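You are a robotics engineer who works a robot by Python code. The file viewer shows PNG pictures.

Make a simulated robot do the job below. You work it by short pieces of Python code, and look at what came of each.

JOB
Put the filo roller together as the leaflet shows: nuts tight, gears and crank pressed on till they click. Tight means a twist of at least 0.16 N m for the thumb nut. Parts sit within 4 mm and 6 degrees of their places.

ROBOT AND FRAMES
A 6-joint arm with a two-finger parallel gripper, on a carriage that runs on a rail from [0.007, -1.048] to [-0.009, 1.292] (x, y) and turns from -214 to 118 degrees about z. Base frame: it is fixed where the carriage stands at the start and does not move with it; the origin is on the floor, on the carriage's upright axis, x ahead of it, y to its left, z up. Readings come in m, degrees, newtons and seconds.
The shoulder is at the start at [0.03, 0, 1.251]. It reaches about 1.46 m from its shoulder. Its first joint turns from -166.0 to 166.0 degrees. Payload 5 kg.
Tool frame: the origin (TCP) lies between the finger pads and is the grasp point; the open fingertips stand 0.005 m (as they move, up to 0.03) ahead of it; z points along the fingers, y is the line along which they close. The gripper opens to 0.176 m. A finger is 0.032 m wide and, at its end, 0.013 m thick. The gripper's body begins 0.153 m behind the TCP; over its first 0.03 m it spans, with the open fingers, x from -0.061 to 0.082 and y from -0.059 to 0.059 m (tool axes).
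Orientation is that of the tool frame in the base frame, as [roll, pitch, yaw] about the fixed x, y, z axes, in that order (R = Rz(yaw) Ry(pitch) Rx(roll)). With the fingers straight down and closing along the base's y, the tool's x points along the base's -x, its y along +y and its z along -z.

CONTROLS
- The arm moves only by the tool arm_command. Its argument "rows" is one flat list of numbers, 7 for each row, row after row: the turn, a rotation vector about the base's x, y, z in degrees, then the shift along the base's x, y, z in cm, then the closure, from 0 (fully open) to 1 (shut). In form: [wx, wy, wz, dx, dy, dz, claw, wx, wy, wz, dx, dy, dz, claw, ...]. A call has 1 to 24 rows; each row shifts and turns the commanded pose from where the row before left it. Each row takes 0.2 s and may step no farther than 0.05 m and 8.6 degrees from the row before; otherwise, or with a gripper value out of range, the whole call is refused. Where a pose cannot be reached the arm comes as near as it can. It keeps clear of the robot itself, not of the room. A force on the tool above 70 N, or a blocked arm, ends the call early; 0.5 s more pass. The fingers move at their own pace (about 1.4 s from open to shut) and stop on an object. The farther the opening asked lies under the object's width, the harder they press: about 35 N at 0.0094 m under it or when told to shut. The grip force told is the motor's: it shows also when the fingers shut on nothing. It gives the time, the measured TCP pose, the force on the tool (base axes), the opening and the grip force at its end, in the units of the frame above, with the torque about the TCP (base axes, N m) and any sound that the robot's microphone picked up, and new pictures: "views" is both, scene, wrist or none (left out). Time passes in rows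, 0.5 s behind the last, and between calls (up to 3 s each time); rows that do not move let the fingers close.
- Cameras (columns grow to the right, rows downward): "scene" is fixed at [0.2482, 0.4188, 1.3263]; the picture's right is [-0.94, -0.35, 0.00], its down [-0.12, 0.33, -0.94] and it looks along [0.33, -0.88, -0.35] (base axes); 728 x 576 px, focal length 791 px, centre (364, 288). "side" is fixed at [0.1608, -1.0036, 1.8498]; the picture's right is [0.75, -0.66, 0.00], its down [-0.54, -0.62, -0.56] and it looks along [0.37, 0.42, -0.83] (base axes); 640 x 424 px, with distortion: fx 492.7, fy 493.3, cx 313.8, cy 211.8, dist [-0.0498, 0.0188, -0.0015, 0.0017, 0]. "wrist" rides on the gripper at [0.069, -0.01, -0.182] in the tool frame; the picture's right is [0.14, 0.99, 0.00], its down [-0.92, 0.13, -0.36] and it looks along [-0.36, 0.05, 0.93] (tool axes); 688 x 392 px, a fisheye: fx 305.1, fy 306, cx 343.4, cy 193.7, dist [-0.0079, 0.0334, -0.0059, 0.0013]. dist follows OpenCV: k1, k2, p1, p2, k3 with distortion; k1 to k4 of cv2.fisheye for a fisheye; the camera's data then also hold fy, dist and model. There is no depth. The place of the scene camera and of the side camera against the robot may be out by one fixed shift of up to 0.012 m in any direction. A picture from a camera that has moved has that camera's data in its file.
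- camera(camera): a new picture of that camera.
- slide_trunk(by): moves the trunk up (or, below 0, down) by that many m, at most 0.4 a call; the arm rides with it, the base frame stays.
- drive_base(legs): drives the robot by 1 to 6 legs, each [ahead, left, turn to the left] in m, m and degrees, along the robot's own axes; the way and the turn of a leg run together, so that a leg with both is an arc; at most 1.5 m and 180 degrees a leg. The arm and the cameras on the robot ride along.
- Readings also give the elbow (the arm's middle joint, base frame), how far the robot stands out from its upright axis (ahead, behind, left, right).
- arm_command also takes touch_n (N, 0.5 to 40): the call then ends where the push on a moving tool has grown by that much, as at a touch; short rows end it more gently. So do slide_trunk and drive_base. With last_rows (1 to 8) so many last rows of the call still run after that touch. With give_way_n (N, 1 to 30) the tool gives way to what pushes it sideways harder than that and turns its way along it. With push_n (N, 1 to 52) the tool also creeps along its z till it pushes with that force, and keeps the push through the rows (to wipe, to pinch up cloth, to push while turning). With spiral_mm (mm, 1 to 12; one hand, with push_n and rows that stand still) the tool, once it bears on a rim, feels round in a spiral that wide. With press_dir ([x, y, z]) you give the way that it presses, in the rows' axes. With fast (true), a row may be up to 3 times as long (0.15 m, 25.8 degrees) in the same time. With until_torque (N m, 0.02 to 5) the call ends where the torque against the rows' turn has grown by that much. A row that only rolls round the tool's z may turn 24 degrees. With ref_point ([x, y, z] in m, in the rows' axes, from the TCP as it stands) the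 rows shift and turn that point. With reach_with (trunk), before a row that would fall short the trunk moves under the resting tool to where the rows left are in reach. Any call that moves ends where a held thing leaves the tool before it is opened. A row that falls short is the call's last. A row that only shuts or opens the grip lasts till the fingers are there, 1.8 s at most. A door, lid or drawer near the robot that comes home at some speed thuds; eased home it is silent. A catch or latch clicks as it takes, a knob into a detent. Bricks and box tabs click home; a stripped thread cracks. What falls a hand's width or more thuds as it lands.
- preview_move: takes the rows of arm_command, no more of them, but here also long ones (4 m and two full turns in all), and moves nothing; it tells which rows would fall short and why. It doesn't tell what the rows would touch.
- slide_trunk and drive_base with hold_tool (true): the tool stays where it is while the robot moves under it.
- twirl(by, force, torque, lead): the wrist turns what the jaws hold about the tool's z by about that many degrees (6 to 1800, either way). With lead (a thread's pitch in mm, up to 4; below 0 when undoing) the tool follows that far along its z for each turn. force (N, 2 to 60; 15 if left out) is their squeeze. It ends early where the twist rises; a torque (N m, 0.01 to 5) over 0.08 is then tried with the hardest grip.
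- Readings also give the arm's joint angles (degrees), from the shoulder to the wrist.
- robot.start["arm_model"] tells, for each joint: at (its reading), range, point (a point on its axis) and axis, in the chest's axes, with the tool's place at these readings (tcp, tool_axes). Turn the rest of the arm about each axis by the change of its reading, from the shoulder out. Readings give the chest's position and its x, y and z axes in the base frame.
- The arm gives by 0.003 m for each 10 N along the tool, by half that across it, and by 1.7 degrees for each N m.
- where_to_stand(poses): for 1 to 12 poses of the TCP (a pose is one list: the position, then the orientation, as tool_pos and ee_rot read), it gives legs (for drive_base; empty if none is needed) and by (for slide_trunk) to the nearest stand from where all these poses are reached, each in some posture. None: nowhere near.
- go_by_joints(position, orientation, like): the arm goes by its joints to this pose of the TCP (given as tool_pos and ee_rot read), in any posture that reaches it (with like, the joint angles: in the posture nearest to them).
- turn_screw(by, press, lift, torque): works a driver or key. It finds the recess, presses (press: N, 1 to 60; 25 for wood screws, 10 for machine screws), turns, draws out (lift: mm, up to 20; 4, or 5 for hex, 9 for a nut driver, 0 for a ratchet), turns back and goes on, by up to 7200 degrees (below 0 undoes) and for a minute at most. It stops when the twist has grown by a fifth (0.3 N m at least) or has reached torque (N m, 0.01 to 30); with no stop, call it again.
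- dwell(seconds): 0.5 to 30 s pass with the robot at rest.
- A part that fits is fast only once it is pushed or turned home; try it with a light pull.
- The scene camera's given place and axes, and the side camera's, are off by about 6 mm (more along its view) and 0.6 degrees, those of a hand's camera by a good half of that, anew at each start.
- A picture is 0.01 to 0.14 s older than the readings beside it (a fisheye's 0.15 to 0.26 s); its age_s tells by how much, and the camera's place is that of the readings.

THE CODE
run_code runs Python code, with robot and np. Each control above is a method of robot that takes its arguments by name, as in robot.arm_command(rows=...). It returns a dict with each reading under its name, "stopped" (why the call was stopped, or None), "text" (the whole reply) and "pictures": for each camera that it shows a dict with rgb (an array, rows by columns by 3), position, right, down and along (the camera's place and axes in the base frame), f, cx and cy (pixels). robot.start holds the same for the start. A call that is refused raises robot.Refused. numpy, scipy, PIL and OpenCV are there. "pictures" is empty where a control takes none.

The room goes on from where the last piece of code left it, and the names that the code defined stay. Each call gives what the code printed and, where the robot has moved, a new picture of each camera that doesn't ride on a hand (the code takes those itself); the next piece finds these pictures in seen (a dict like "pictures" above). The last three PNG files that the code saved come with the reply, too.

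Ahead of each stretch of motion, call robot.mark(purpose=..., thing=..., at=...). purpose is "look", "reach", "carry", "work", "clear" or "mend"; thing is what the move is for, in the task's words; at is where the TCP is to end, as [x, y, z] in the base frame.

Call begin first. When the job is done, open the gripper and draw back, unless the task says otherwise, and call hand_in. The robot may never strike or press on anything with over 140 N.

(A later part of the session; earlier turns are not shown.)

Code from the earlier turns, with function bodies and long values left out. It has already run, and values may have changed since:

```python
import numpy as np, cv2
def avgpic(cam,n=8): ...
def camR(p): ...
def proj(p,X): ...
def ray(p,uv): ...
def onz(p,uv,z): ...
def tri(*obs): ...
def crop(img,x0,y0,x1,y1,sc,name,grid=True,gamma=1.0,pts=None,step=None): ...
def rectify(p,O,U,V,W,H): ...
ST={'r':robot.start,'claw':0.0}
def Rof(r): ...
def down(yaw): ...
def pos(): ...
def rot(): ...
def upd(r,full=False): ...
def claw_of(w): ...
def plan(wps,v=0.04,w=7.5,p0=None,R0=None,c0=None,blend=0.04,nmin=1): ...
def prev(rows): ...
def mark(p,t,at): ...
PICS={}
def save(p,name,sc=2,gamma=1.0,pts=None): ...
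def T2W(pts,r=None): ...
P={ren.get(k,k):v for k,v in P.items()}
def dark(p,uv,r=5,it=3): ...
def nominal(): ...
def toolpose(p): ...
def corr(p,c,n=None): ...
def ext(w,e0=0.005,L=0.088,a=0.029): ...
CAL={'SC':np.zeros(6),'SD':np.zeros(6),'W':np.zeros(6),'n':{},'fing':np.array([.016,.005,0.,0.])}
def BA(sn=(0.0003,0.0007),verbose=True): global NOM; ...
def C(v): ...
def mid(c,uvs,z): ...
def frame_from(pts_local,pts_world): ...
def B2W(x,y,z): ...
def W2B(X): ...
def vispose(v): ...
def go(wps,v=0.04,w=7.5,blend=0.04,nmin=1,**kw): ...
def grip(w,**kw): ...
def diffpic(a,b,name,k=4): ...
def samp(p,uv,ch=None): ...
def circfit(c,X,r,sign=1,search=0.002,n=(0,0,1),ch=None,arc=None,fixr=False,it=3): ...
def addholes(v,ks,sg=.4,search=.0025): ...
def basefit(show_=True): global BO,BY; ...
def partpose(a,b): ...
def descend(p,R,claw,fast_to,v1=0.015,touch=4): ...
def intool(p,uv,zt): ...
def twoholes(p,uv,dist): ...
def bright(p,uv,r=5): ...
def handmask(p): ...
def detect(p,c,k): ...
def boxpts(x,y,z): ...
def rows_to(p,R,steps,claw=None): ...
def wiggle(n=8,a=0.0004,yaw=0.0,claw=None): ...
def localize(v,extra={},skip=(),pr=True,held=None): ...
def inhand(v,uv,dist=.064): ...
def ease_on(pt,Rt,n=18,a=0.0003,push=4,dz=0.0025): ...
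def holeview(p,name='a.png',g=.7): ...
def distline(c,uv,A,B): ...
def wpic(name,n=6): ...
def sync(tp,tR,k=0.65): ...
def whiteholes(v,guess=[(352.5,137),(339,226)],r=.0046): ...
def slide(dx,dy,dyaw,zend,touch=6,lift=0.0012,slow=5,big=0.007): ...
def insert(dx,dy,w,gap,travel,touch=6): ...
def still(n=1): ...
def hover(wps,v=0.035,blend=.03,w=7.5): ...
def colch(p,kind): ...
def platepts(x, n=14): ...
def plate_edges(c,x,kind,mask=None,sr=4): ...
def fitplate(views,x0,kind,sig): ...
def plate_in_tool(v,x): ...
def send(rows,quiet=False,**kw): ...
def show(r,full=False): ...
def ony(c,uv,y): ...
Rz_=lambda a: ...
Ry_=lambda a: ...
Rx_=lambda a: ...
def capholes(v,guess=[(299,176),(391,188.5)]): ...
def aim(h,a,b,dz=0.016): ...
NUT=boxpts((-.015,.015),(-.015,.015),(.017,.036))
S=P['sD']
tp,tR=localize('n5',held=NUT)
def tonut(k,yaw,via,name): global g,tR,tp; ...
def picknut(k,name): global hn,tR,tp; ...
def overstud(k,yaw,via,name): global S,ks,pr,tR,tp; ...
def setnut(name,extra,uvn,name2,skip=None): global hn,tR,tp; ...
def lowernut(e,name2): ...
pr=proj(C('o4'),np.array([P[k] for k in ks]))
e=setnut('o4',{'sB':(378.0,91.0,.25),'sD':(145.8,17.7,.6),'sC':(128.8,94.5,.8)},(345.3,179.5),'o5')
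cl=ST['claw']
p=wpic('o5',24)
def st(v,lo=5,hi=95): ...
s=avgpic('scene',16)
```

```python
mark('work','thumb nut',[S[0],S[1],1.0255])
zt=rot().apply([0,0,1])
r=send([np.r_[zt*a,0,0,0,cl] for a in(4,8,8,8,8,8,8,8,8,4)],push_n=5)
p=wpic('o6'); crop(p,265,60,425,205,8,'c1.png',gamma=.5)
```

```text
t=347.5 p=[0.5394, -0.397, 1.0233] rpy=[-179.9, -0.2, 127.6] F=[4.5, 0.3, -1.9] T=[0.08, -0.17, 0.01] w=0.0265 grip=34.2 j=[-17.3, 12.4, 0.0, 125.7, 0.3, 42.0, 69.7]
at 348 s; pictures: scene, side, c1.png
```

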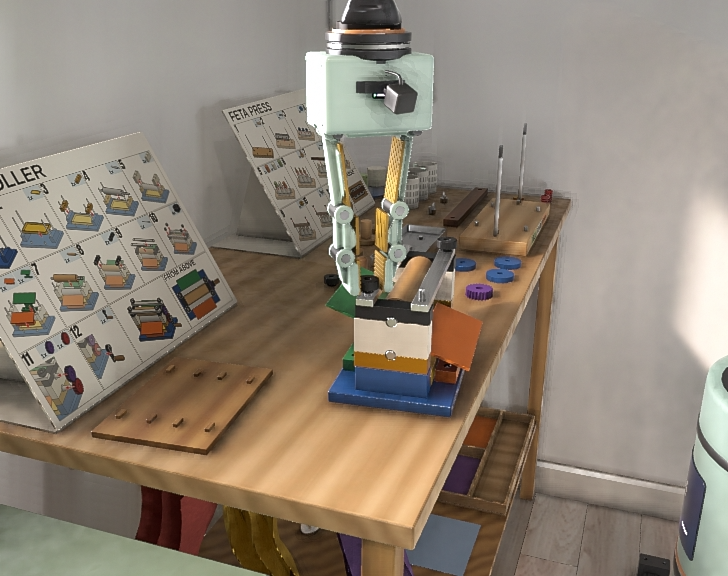

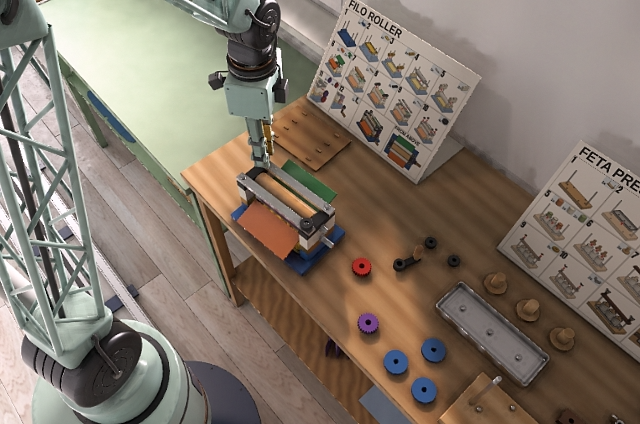

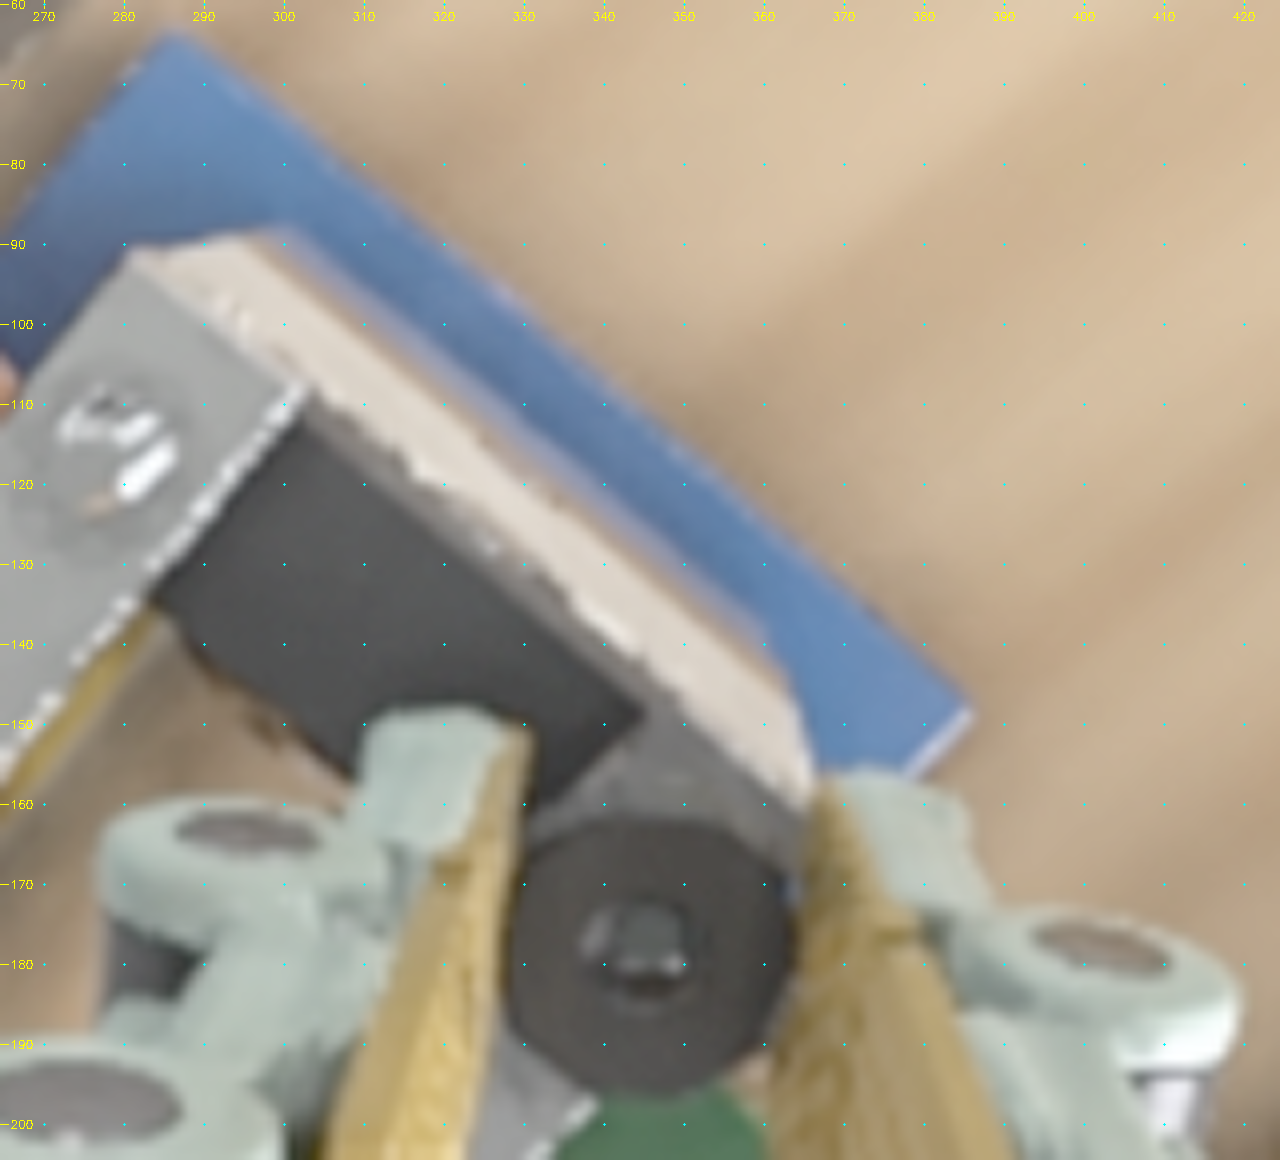

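```python
s=avgpic('scene',16); crop(s,345,255,395,310,16,'c2.png',gamma=.6)
p=wpic('o6',16); a=p['rgb'][145:205,318:375].astype(float); crop((np.clip((a-10)/(110-10),0,1)*255).astype(np.uint8),0,0,57,60,14,'c1.png',grid=False)
```

```text
at 348 s; pictures: c2.png, c1.png
```

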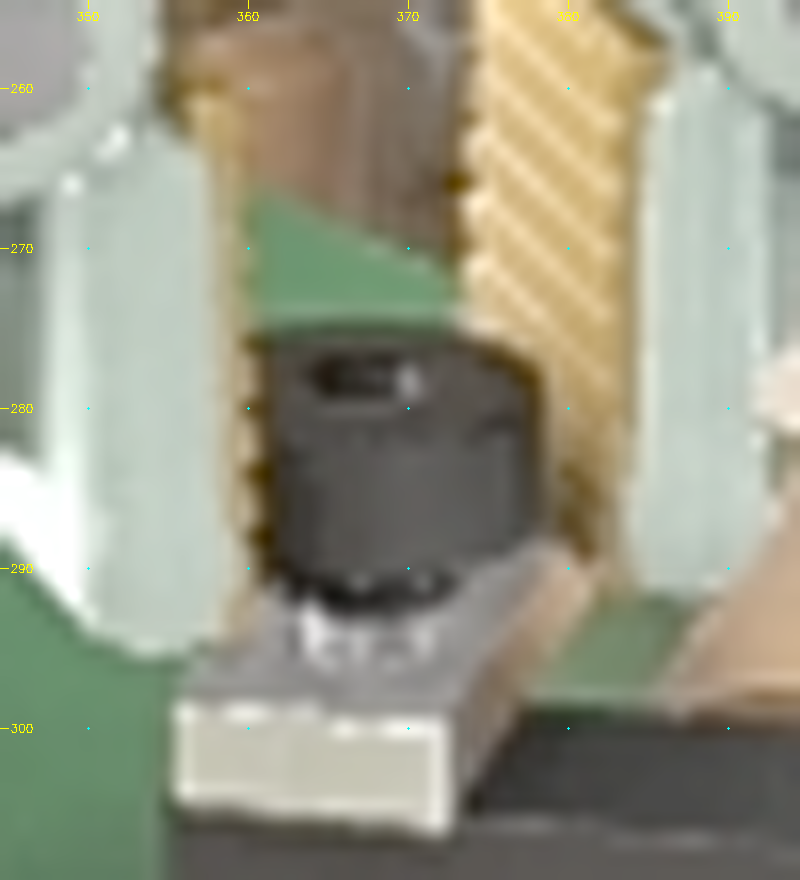

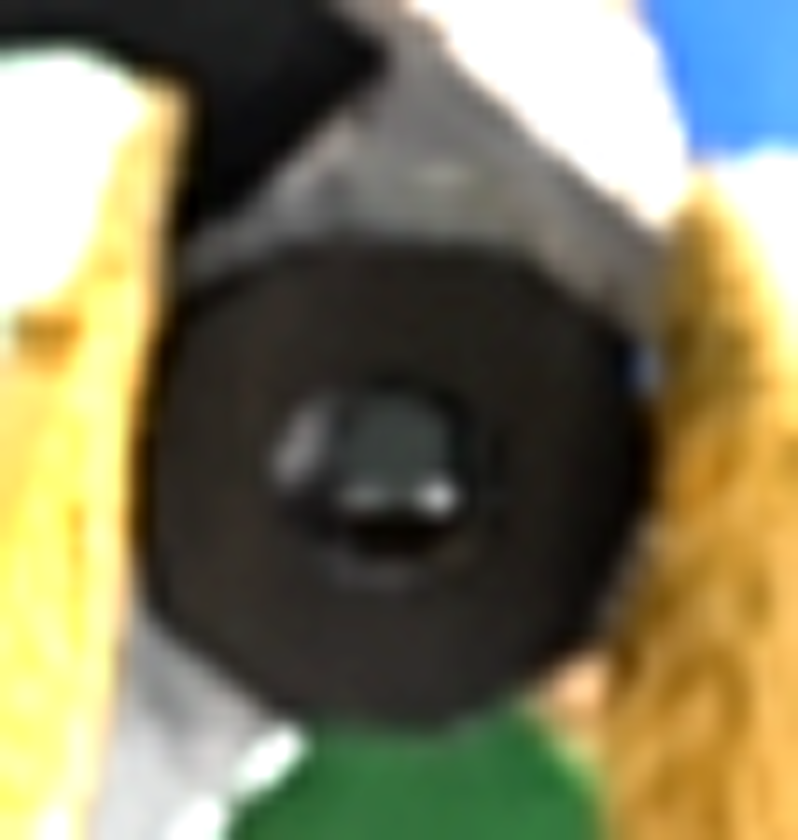

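```python
r=send([[0,0,0,0.06,0,0,cl]])
def tighten(name):
    global tp,tR
    r=robot.twirl(by=1620,force=15,torque=0.25,lead=1.25); upd(r)
    ST['p']=pos(); ST['R']=rot(); ST['claw']=claw_of(r['width'])
    p=wpic(name); tp,tR=localize(name,held=NUT); save(p,'c1.png',gamma=.7,pts=proj(C(name),np.array([P[k] for k in('sA','sB','sC','sD')])))
    return r
r=tighten('o7')
s=avgpic('scene',8); crop(s,340,255,440,320,12,'c2.png',gamma=.6)
```

```text
t=347.9 p=[0.5395, -0.397, 1.0233] rpy=[-179.8, -0.2, 127.6] F=[1.4, 0.4, 1.7] T=[0.11, -0.15, 0.0] w=0.0265 grip=34.1 j=[-17.3, 12.5, 0.0, 125.7, 0.2, 42.1, 69.8] 
t=419.6 p=[0.5381, -0.3963, 1.0176] rpy=[179.6, -0.4, -168.1] F=[0.2, -0.2, 1.0] T=[-0.01, -0.01, -0.01] w=0.0406 grip=0.0 j=[-17.2, 12.9, 0.0, 125.8, 0.6, 41.7, 5.4] STOP
   > mean force: [-0.27, -0.19, 0.07]
   > fingers rolled: 1060.0
   > strokes: 8
   > stopped: the twist at the wrist rose to the torque asked for
o7 lm 4 rms 0.26 {} n [-0.4 -1.   1.2 -2.6  0.1 -0.4]
   tcp [ 0.5389 -0.3962  1.019 ] base [0.0324 0.0952 1.019 ] rpy [ 179.71   -0.46 -168.19] vis-est mm [0.8 0.1 1.4] [-0.12  0.03 -0.09]
at 420 s; pictures: scene, side, c1.png, c2.png
```

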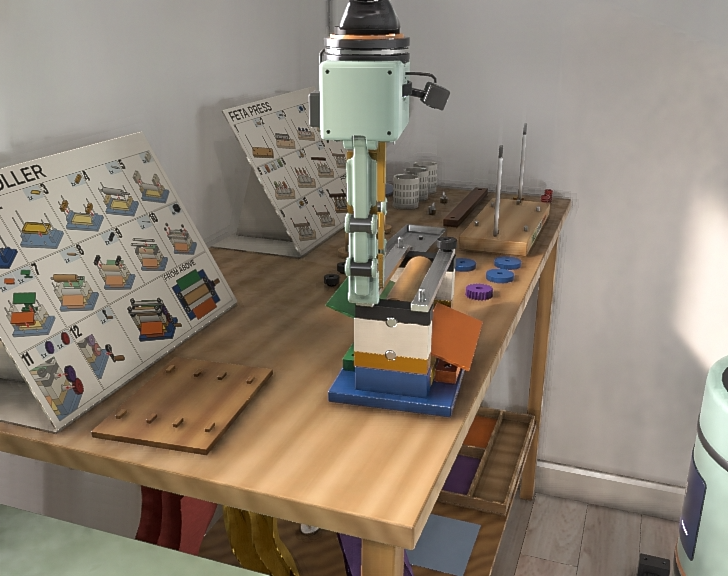

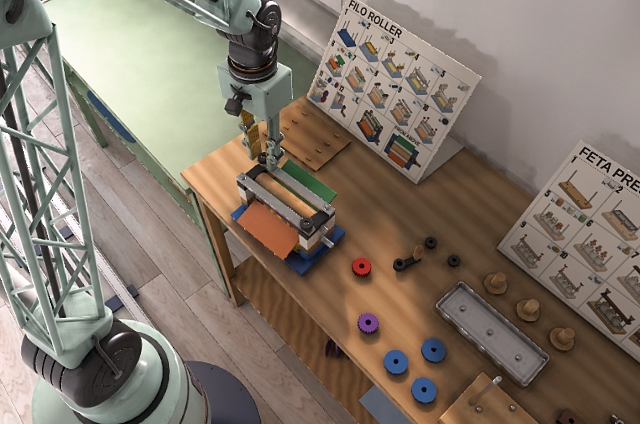

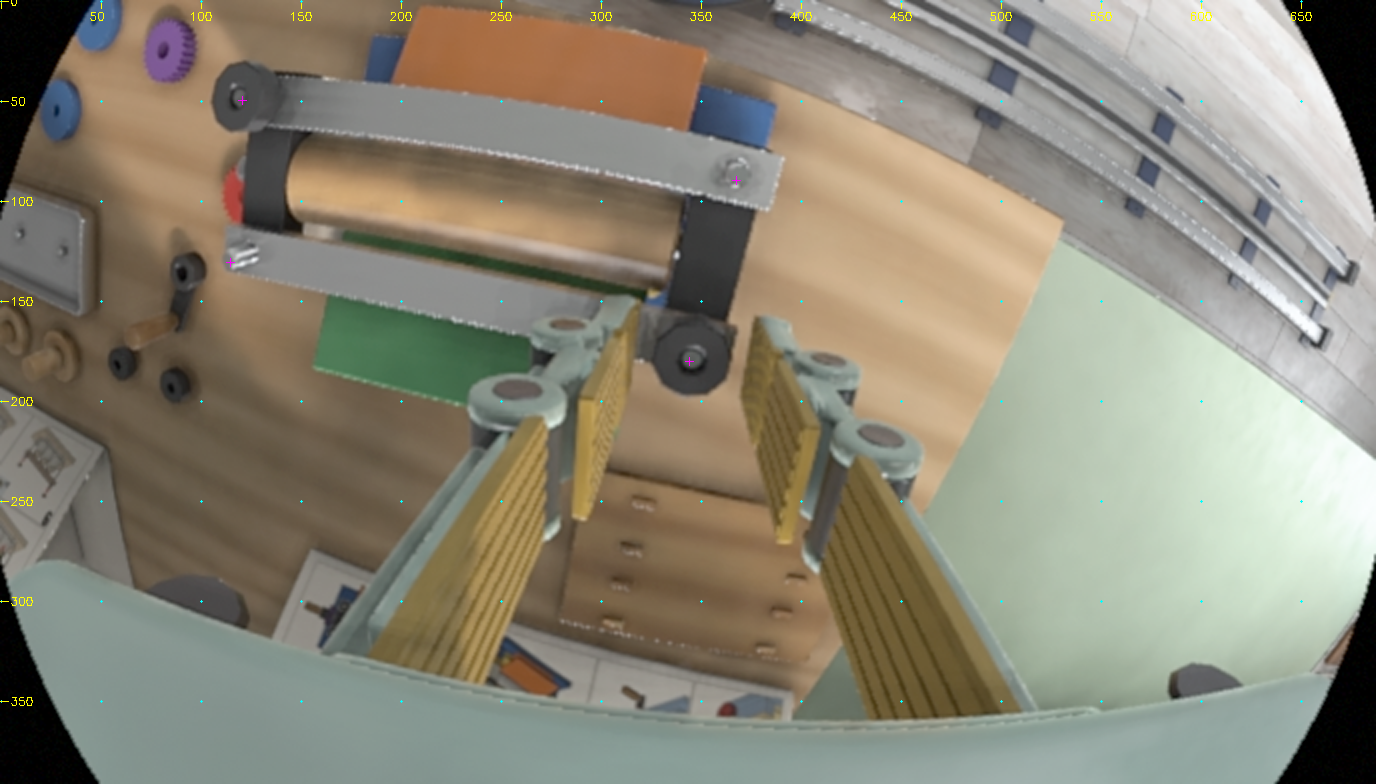

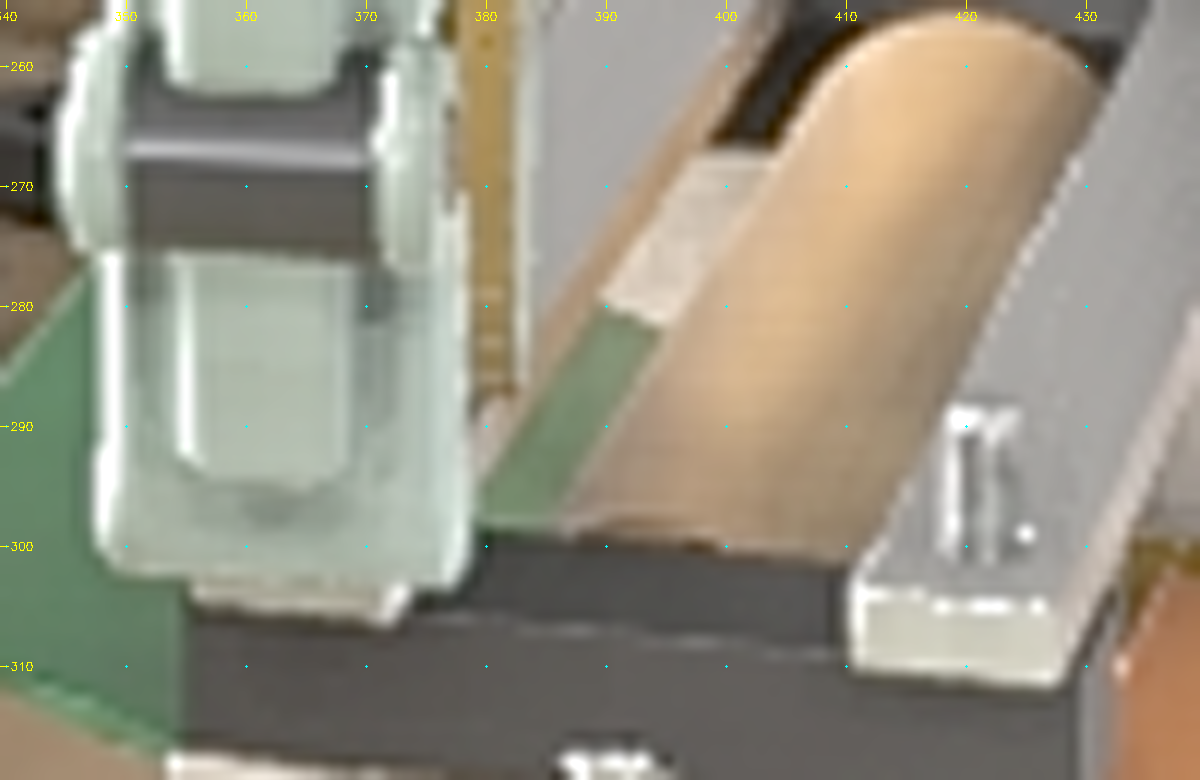

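```python
sync(tp,tR)
tonut('nutC',192,[(0.66,-0.60,1.05)],'p1')
```

```text
t=423.6 p=[0.7317, -0.7519, 0.9025] rpy=[-180.0, -0.1, -168.1] F=[0.8, -0.5, 0.3] T=[0.02, -0.02, -0.02] w=0.0406 grip=0.0 j=[15.9, 33.2, 0.0, 107.6, 0.0, 39.2, -27.5] 
p1 lm 3 rms 0.21 {} n [ 2.1 -1.1  0.8 -0.6 -0.8  0. ]
   tcp [ 0.7343 -0.7535  0.9028] base [ 0.1884 -0.2808  0.9028] rpy [ 179.98    0.09 -168.11] vis-est mm [ 1.3 -0.3 -0.2] [ 0.04 -0.09 -0.11]
nut at [ 0.7331 -0.7531  0.8644] [ 0.733  -0.7531  0.8644]
at 424 s; pictures: scene, side, n1.png
```

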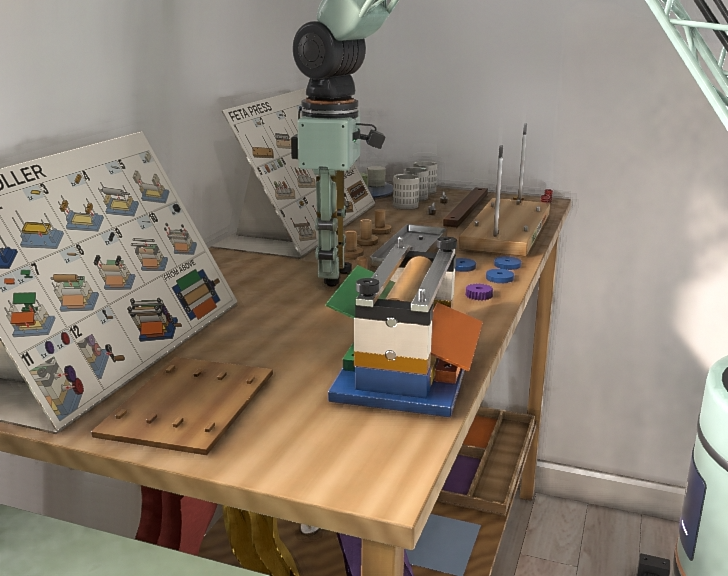

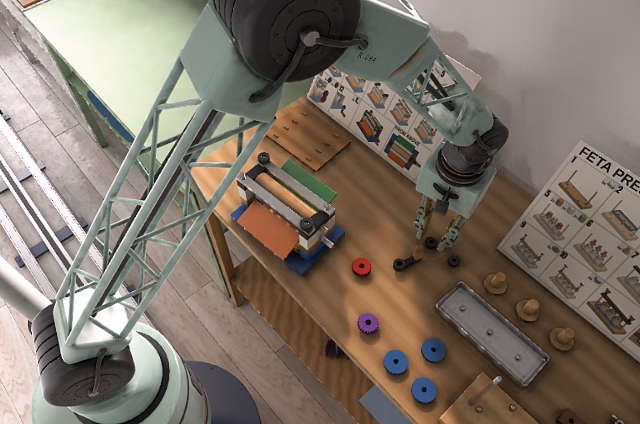

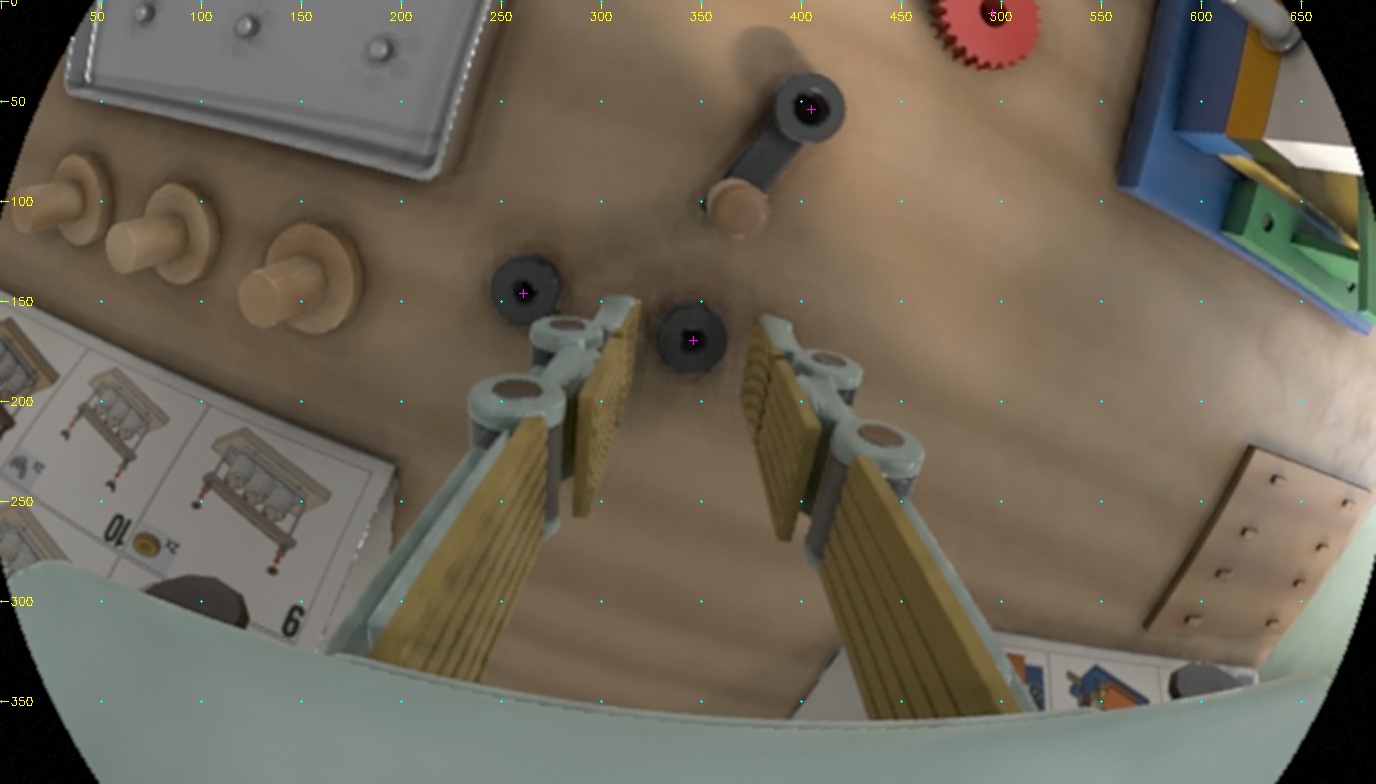

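```python
crop(PICS['o7'],320,40,405,205,7,'c2.png',gamma=.6)
r=picknut('nutC','p2')
if 0.024<r['width']<0.029:
    overstud('sB',192,[(0.68,-0.67,1.056),(0.50,-0.45,1.056)],'p3')
    save(PICS['p3'],'n1.png',gamma=.7,pts=pr)
    crop(PICS['p3'],305,130,395,275,8,'c1.png',gamma=.6,pts=pr)
```

```text
t=425.4 p=[0.7311, -0.752, 0.8834] rpy=[-180.0, -0.1, -168.1] F=[0.2, 0.2, 0.0] T=[0.02, -0.01, 0.01] w=0.0276 grip=34.4 j=[16.0, 34.3, 0.0, 108.3, 0.0, 37.4, -27.5] 
   > mean force: [0.25, -0.16, 0.07]
p2 lm 2 rms 0.18 {} n [ 0.4 -1.1  0.9 -0.5 -0.3  0.2]
   tcp [ 0.7329 -0.7539  0.8845] base [ 0.187  -0.2811  0.8845] rpy [-179.99    0.01 -168.03] vis-est mm [-0.1 -0.8  1. ] [-0.01 -0.01  0.04]
hole (np.float64(345.7268906910265), np.float64(180.31302507360448))
[-0.0004  0.0005  0.019 ]
t=429.4 p=[0.4731, -0.4034, 1.0381] rpy=[179.9, -0.1, -168.2] F=[0.3, 0.0, -1.0] T=[-0.04, 0.04, 0.0] w=0.0276 grip=34.6 j=[-19.1, 6.6, 0.0, 131.6, 0.1, 41.8, 7.6] 
p3 lm 5 rms 0.19 {} n [-0.1 -0.5  1.4 -4.  -0.1  0.1]
   tcp [ 0.4733 -0.4033  1.0402] base [-0.0336  0.0953  1.0402] rpy [-179.96   -0.02 -168.14] vis-est mm [-2.   0.8 -0.1] [-0.05  0.02 -0.14]
[[326.0142 244.1002]
 [343.9207 173.5521]
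 [131.0934 194.4394]
 [130.5881 127.4059]]
at 429 s; pictures: scene, side, c2.png, n1.png, c1.png
```

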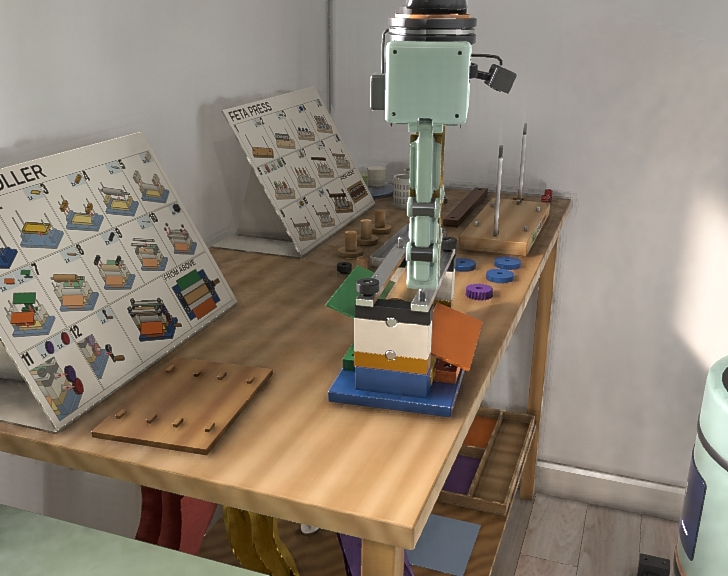

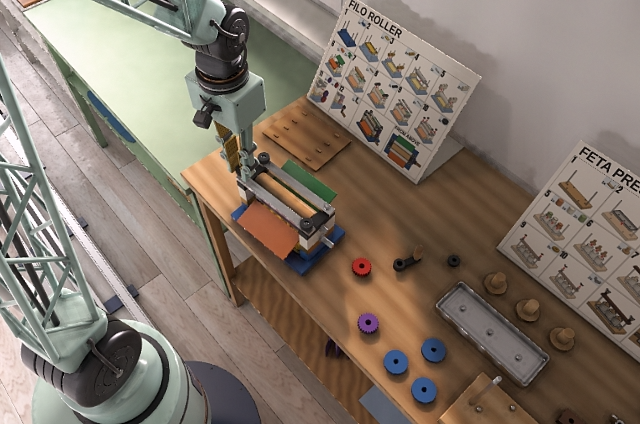

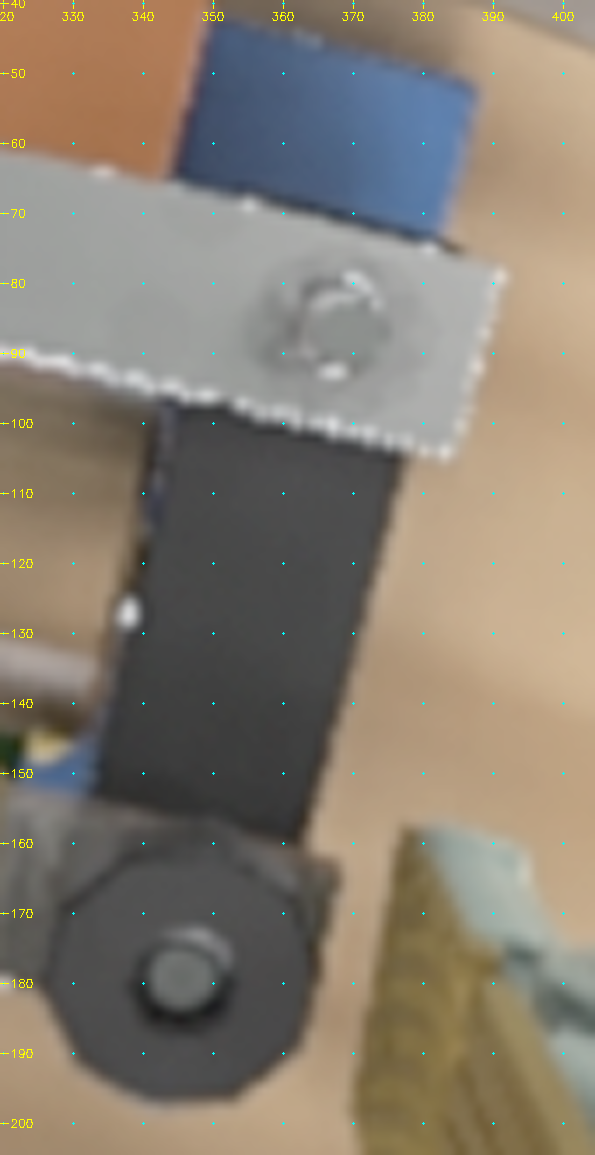

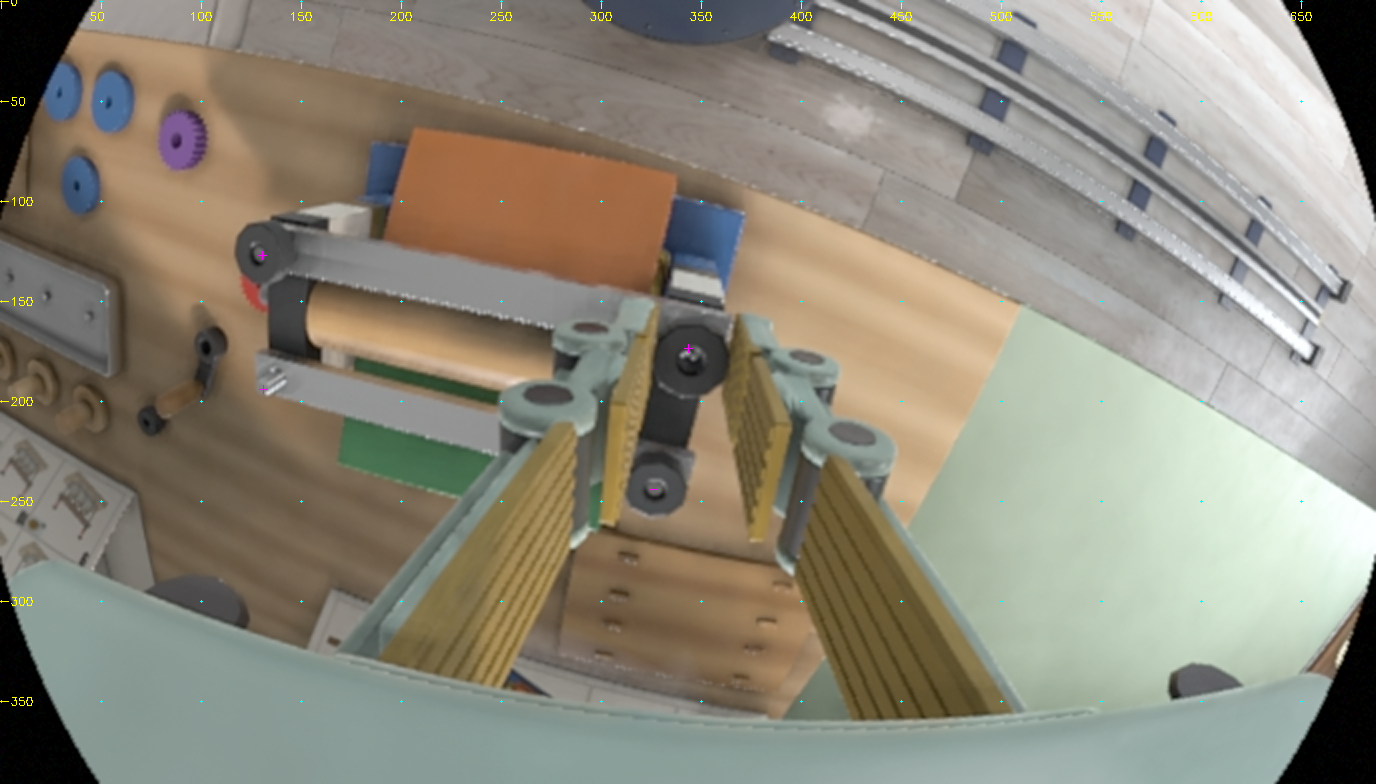

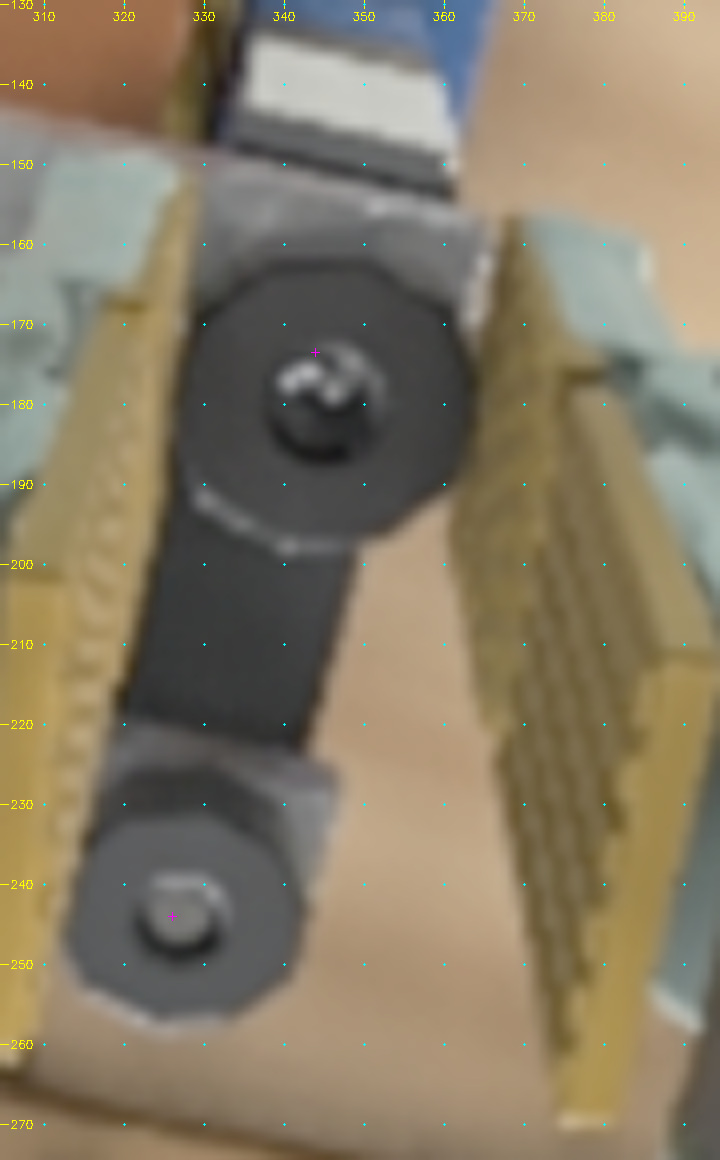

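```python
print('AB depth in o7',twoholes(PICS['o7'],[(367.8,86.2),(345.3,179.3)],.064))
crop(PICS['p3'],112,105,162,205,11,'c1.png',gamma=.6,pts=pr)
e=setnut('p3',{'sA':(326.8,243.5,.2),'sD':(129.6,126.4,.6),'sC':(131.4,193.4,.8)},(345.0,180.3),'p4')
```

```text
AB depth in o7 [[ 0.0656  0.0051  0.0148]
 [ 0.0018 -0.0002  0.0148]]
p3 lm 3 rms 0.46 {'sC': [-0.9, 0.5]} n [ 1.  -1.4  0.3 -0.8 -0.8 -0.1]
   tcp [ 0.4746 -0.4037  1.0391] base [-0.0324  0.0947  1.0391] rpy [ 179.87    0.05 -168.15] vis-est mm [-0.7  0.4 -1.2] [ 0.14 -0.03 -0.15]
shift mm [ 0.621   0.1678 -3.8473] pred [[344.8581 172.4848]]
at 429 s; pictures: c1.png
```

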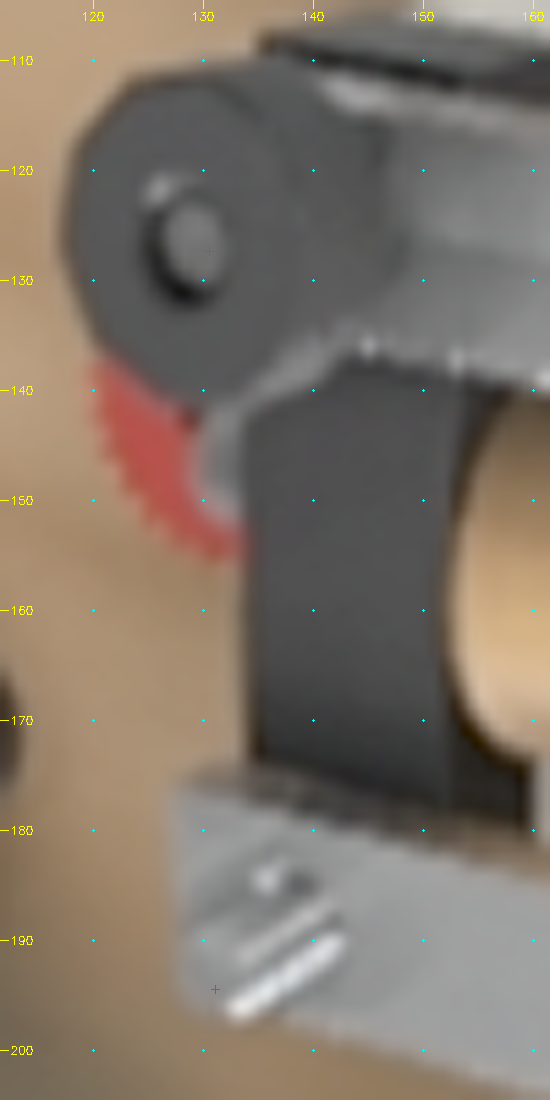

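```python
e[2]=-0.0055
r=lowernut(e,'p4')
```

```text
t=431.0 p=[0.4735, -0.4015, 1.0355] rpy=[-180.0, -0.1, -168.1] F=[-1.0, 0.0, -0.1] T=[-0.03, 0.0, 0.01] w=0.0276 grip=34.7 j=[-19.1, 7.0, 0.0, 131.8, 0.1, 41.2, 7.6] STOP
   > stopped in row 6: the force on the tool changed by as much as was asked; the commanded pose now lies on the row's line, as far along as the tool got
at 431 s; pictures: scene, side, c1.png
```

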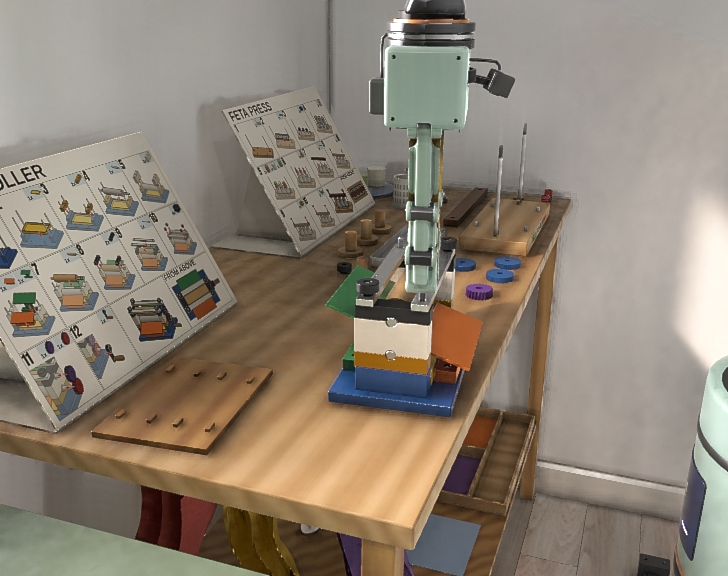

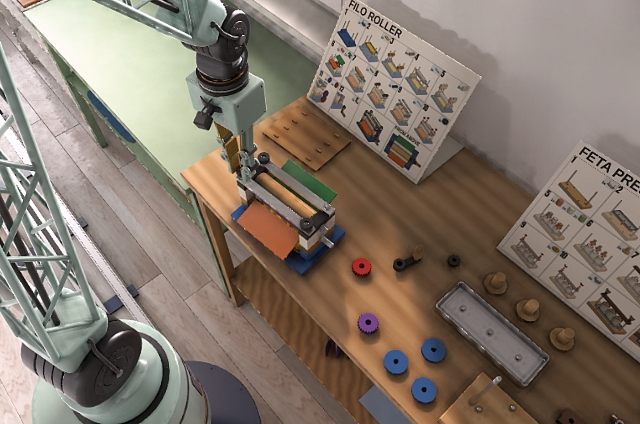

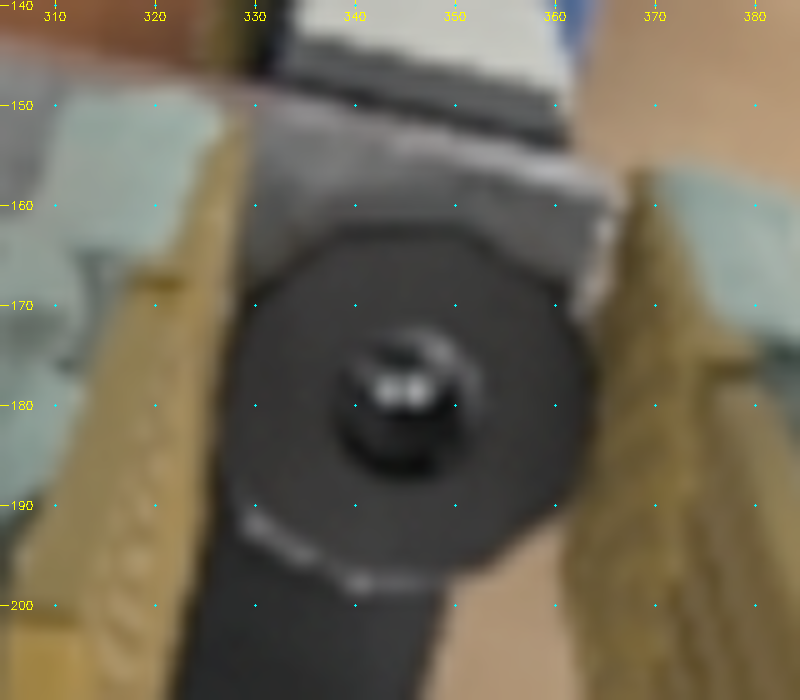

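```python
CAL['n']['p4']=CAL['n']['p3'].copy(); p=PICS['p4']
a=bright(p,(326.5,245),r=5); d_=bright(p,(127,127),r=4); print(a,d_, bright(PICS['p3'],(326.8,243.5),r=5),bright(PICS['p3'],(129.6,126.4),r=4))
crop(p,305,150,375,265,10,'c1.png',gamma=.6,pts=[a])
```

```text
(np.float64(327.5902393721871), np.float64(242.0303867213557)) (np.float64(125.90812721205161), np.float64(126.29116606288754)) (np.float64(328.2681511494056), np.float64(240.91147097357148)) (np.float64(129.45515694724574), np.float64(126.35874438092796))
at 431 s; pictures: c1.png
```

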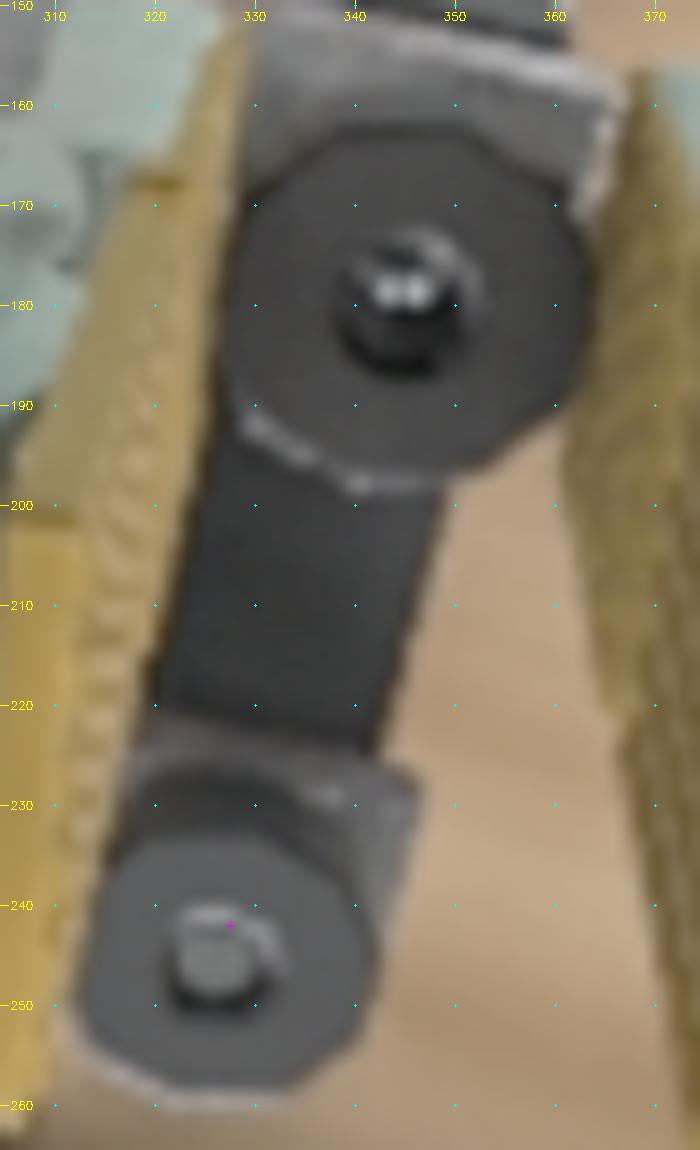

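```python
e=setnut('p4',{'sA':(326.0,245.5,.2),'sD':(126.0,126.3,.6)},(345.0,180.3),'p5')
def startnut(e,name):
    mark('work','thumb nut',[S[0],S[1],1.021])
    cl=ST['claw']; zt=rot().apply([0,0,1]); rows=np.array([np.r_[zt*a,0,0,0,cl] for a in(4,8,8,8,8,8,8,8,8,4)]); rows[0,3:5]=100*e[:2]
    r=send(rows,push_n=4)
    p=wpic(name); crop(p,285,130,405,215,9,'c1.png',gamma=.5); return r
if np.hypot(*e[:2])<0.0012: r=startnut(e*.7,'p5')
```

```text
p4 lm 2 rms 0.11 {} n [ 0.2 -0.8 -0.4 -0.1 -0.1 -0.6]
   tcp [ 0.4754 -0.403   1.0344] base [-0.0315  0.0953  1.0344] rpy [ 179.89   -0.02 -168.11] vis-est mm [ 1.9 -1.5 -1.1] [ 0.12 -0.06 -0.01]
shift mm [-0.1666 -0.508   0.9434] pred [[344.3883 173.2079]]
t=433.4 p=[0.4736, -0.4026, 1.0245] rpy=[-180.0, -0.3, 119.7] F=[-0.5, 3.3, 4.2] T=[0.05, 0.09, 0.02] w=0.0276 grip=34.2 j=[-19.0, 7.6, 0.0, 132.4, 0.2, 40.0, 79.5]
at 433 s; pictures: scene, side, c1.png
```

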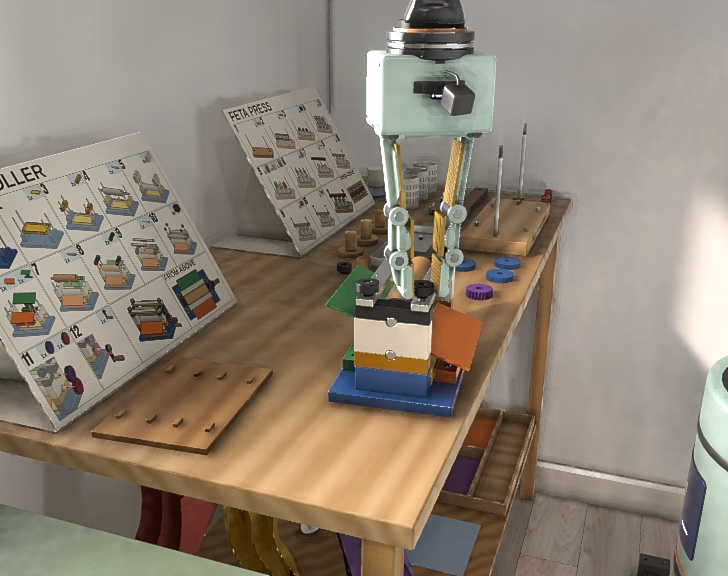

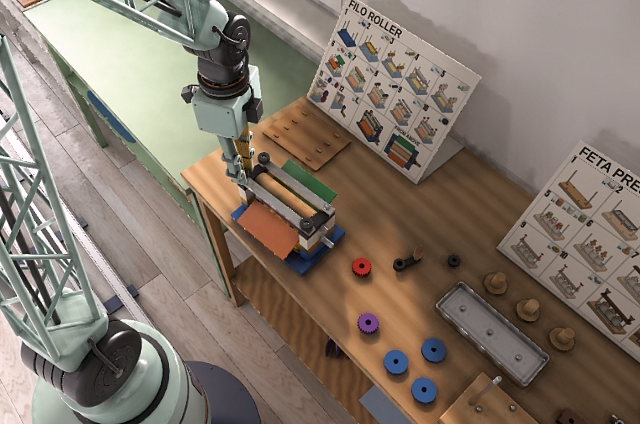

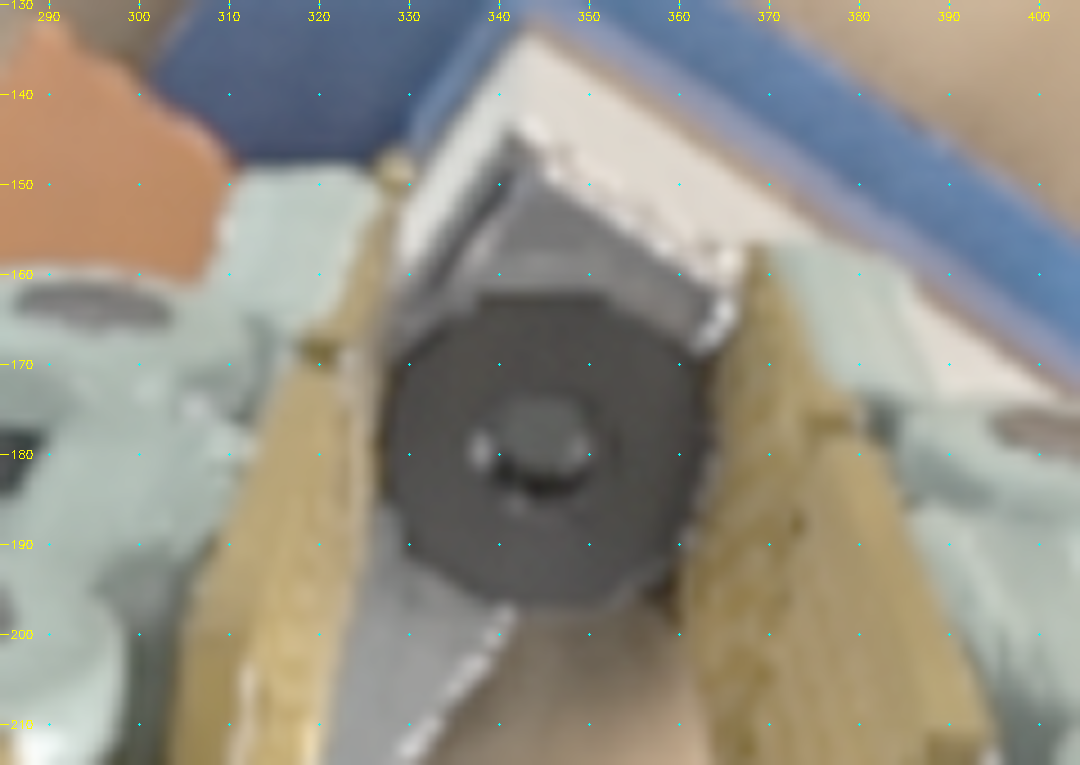

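```python
r=tighten('p6')
s=avgpic('scene',8); crop(s,350,255,450,320,12,'c2.png',gamma=.6)
```

```text
t=504.4 p=[0.4739, -0.4028, 1.0219] rpy=[179.5, -0.5, -165.1] F=[0.1, -0.4, 0.6] T=[-0.02, 0.01, 0.03] w=0.0416 grip=0.1 j=[-18.8, 8.0, 0.0, 132.3, 0.7, 40.1, 3.7] STOP
   > mean force: [0.02, -0.02, -0.2]
   > fingers rolled: 1050.0
   > strokes: 8
   > stopped: the twist at the wrist rose to the torque asked for
p6 lm 3 rms 0.18 {} n [-0.6 -0.8  1.2 -2.2 -0.1 -0.9]
   tcp [ 0.4748 -0.4042  1.0232] base [-0.0322  0.0942  1.0232] rpy [ 179.64   -0.5  -165.05] vis-est mm [ 0.9 -1.4  1.3] [-0.14 -0.04  0.06]
at 504 s; pictures: scene, side, c1.png, c2.png
```

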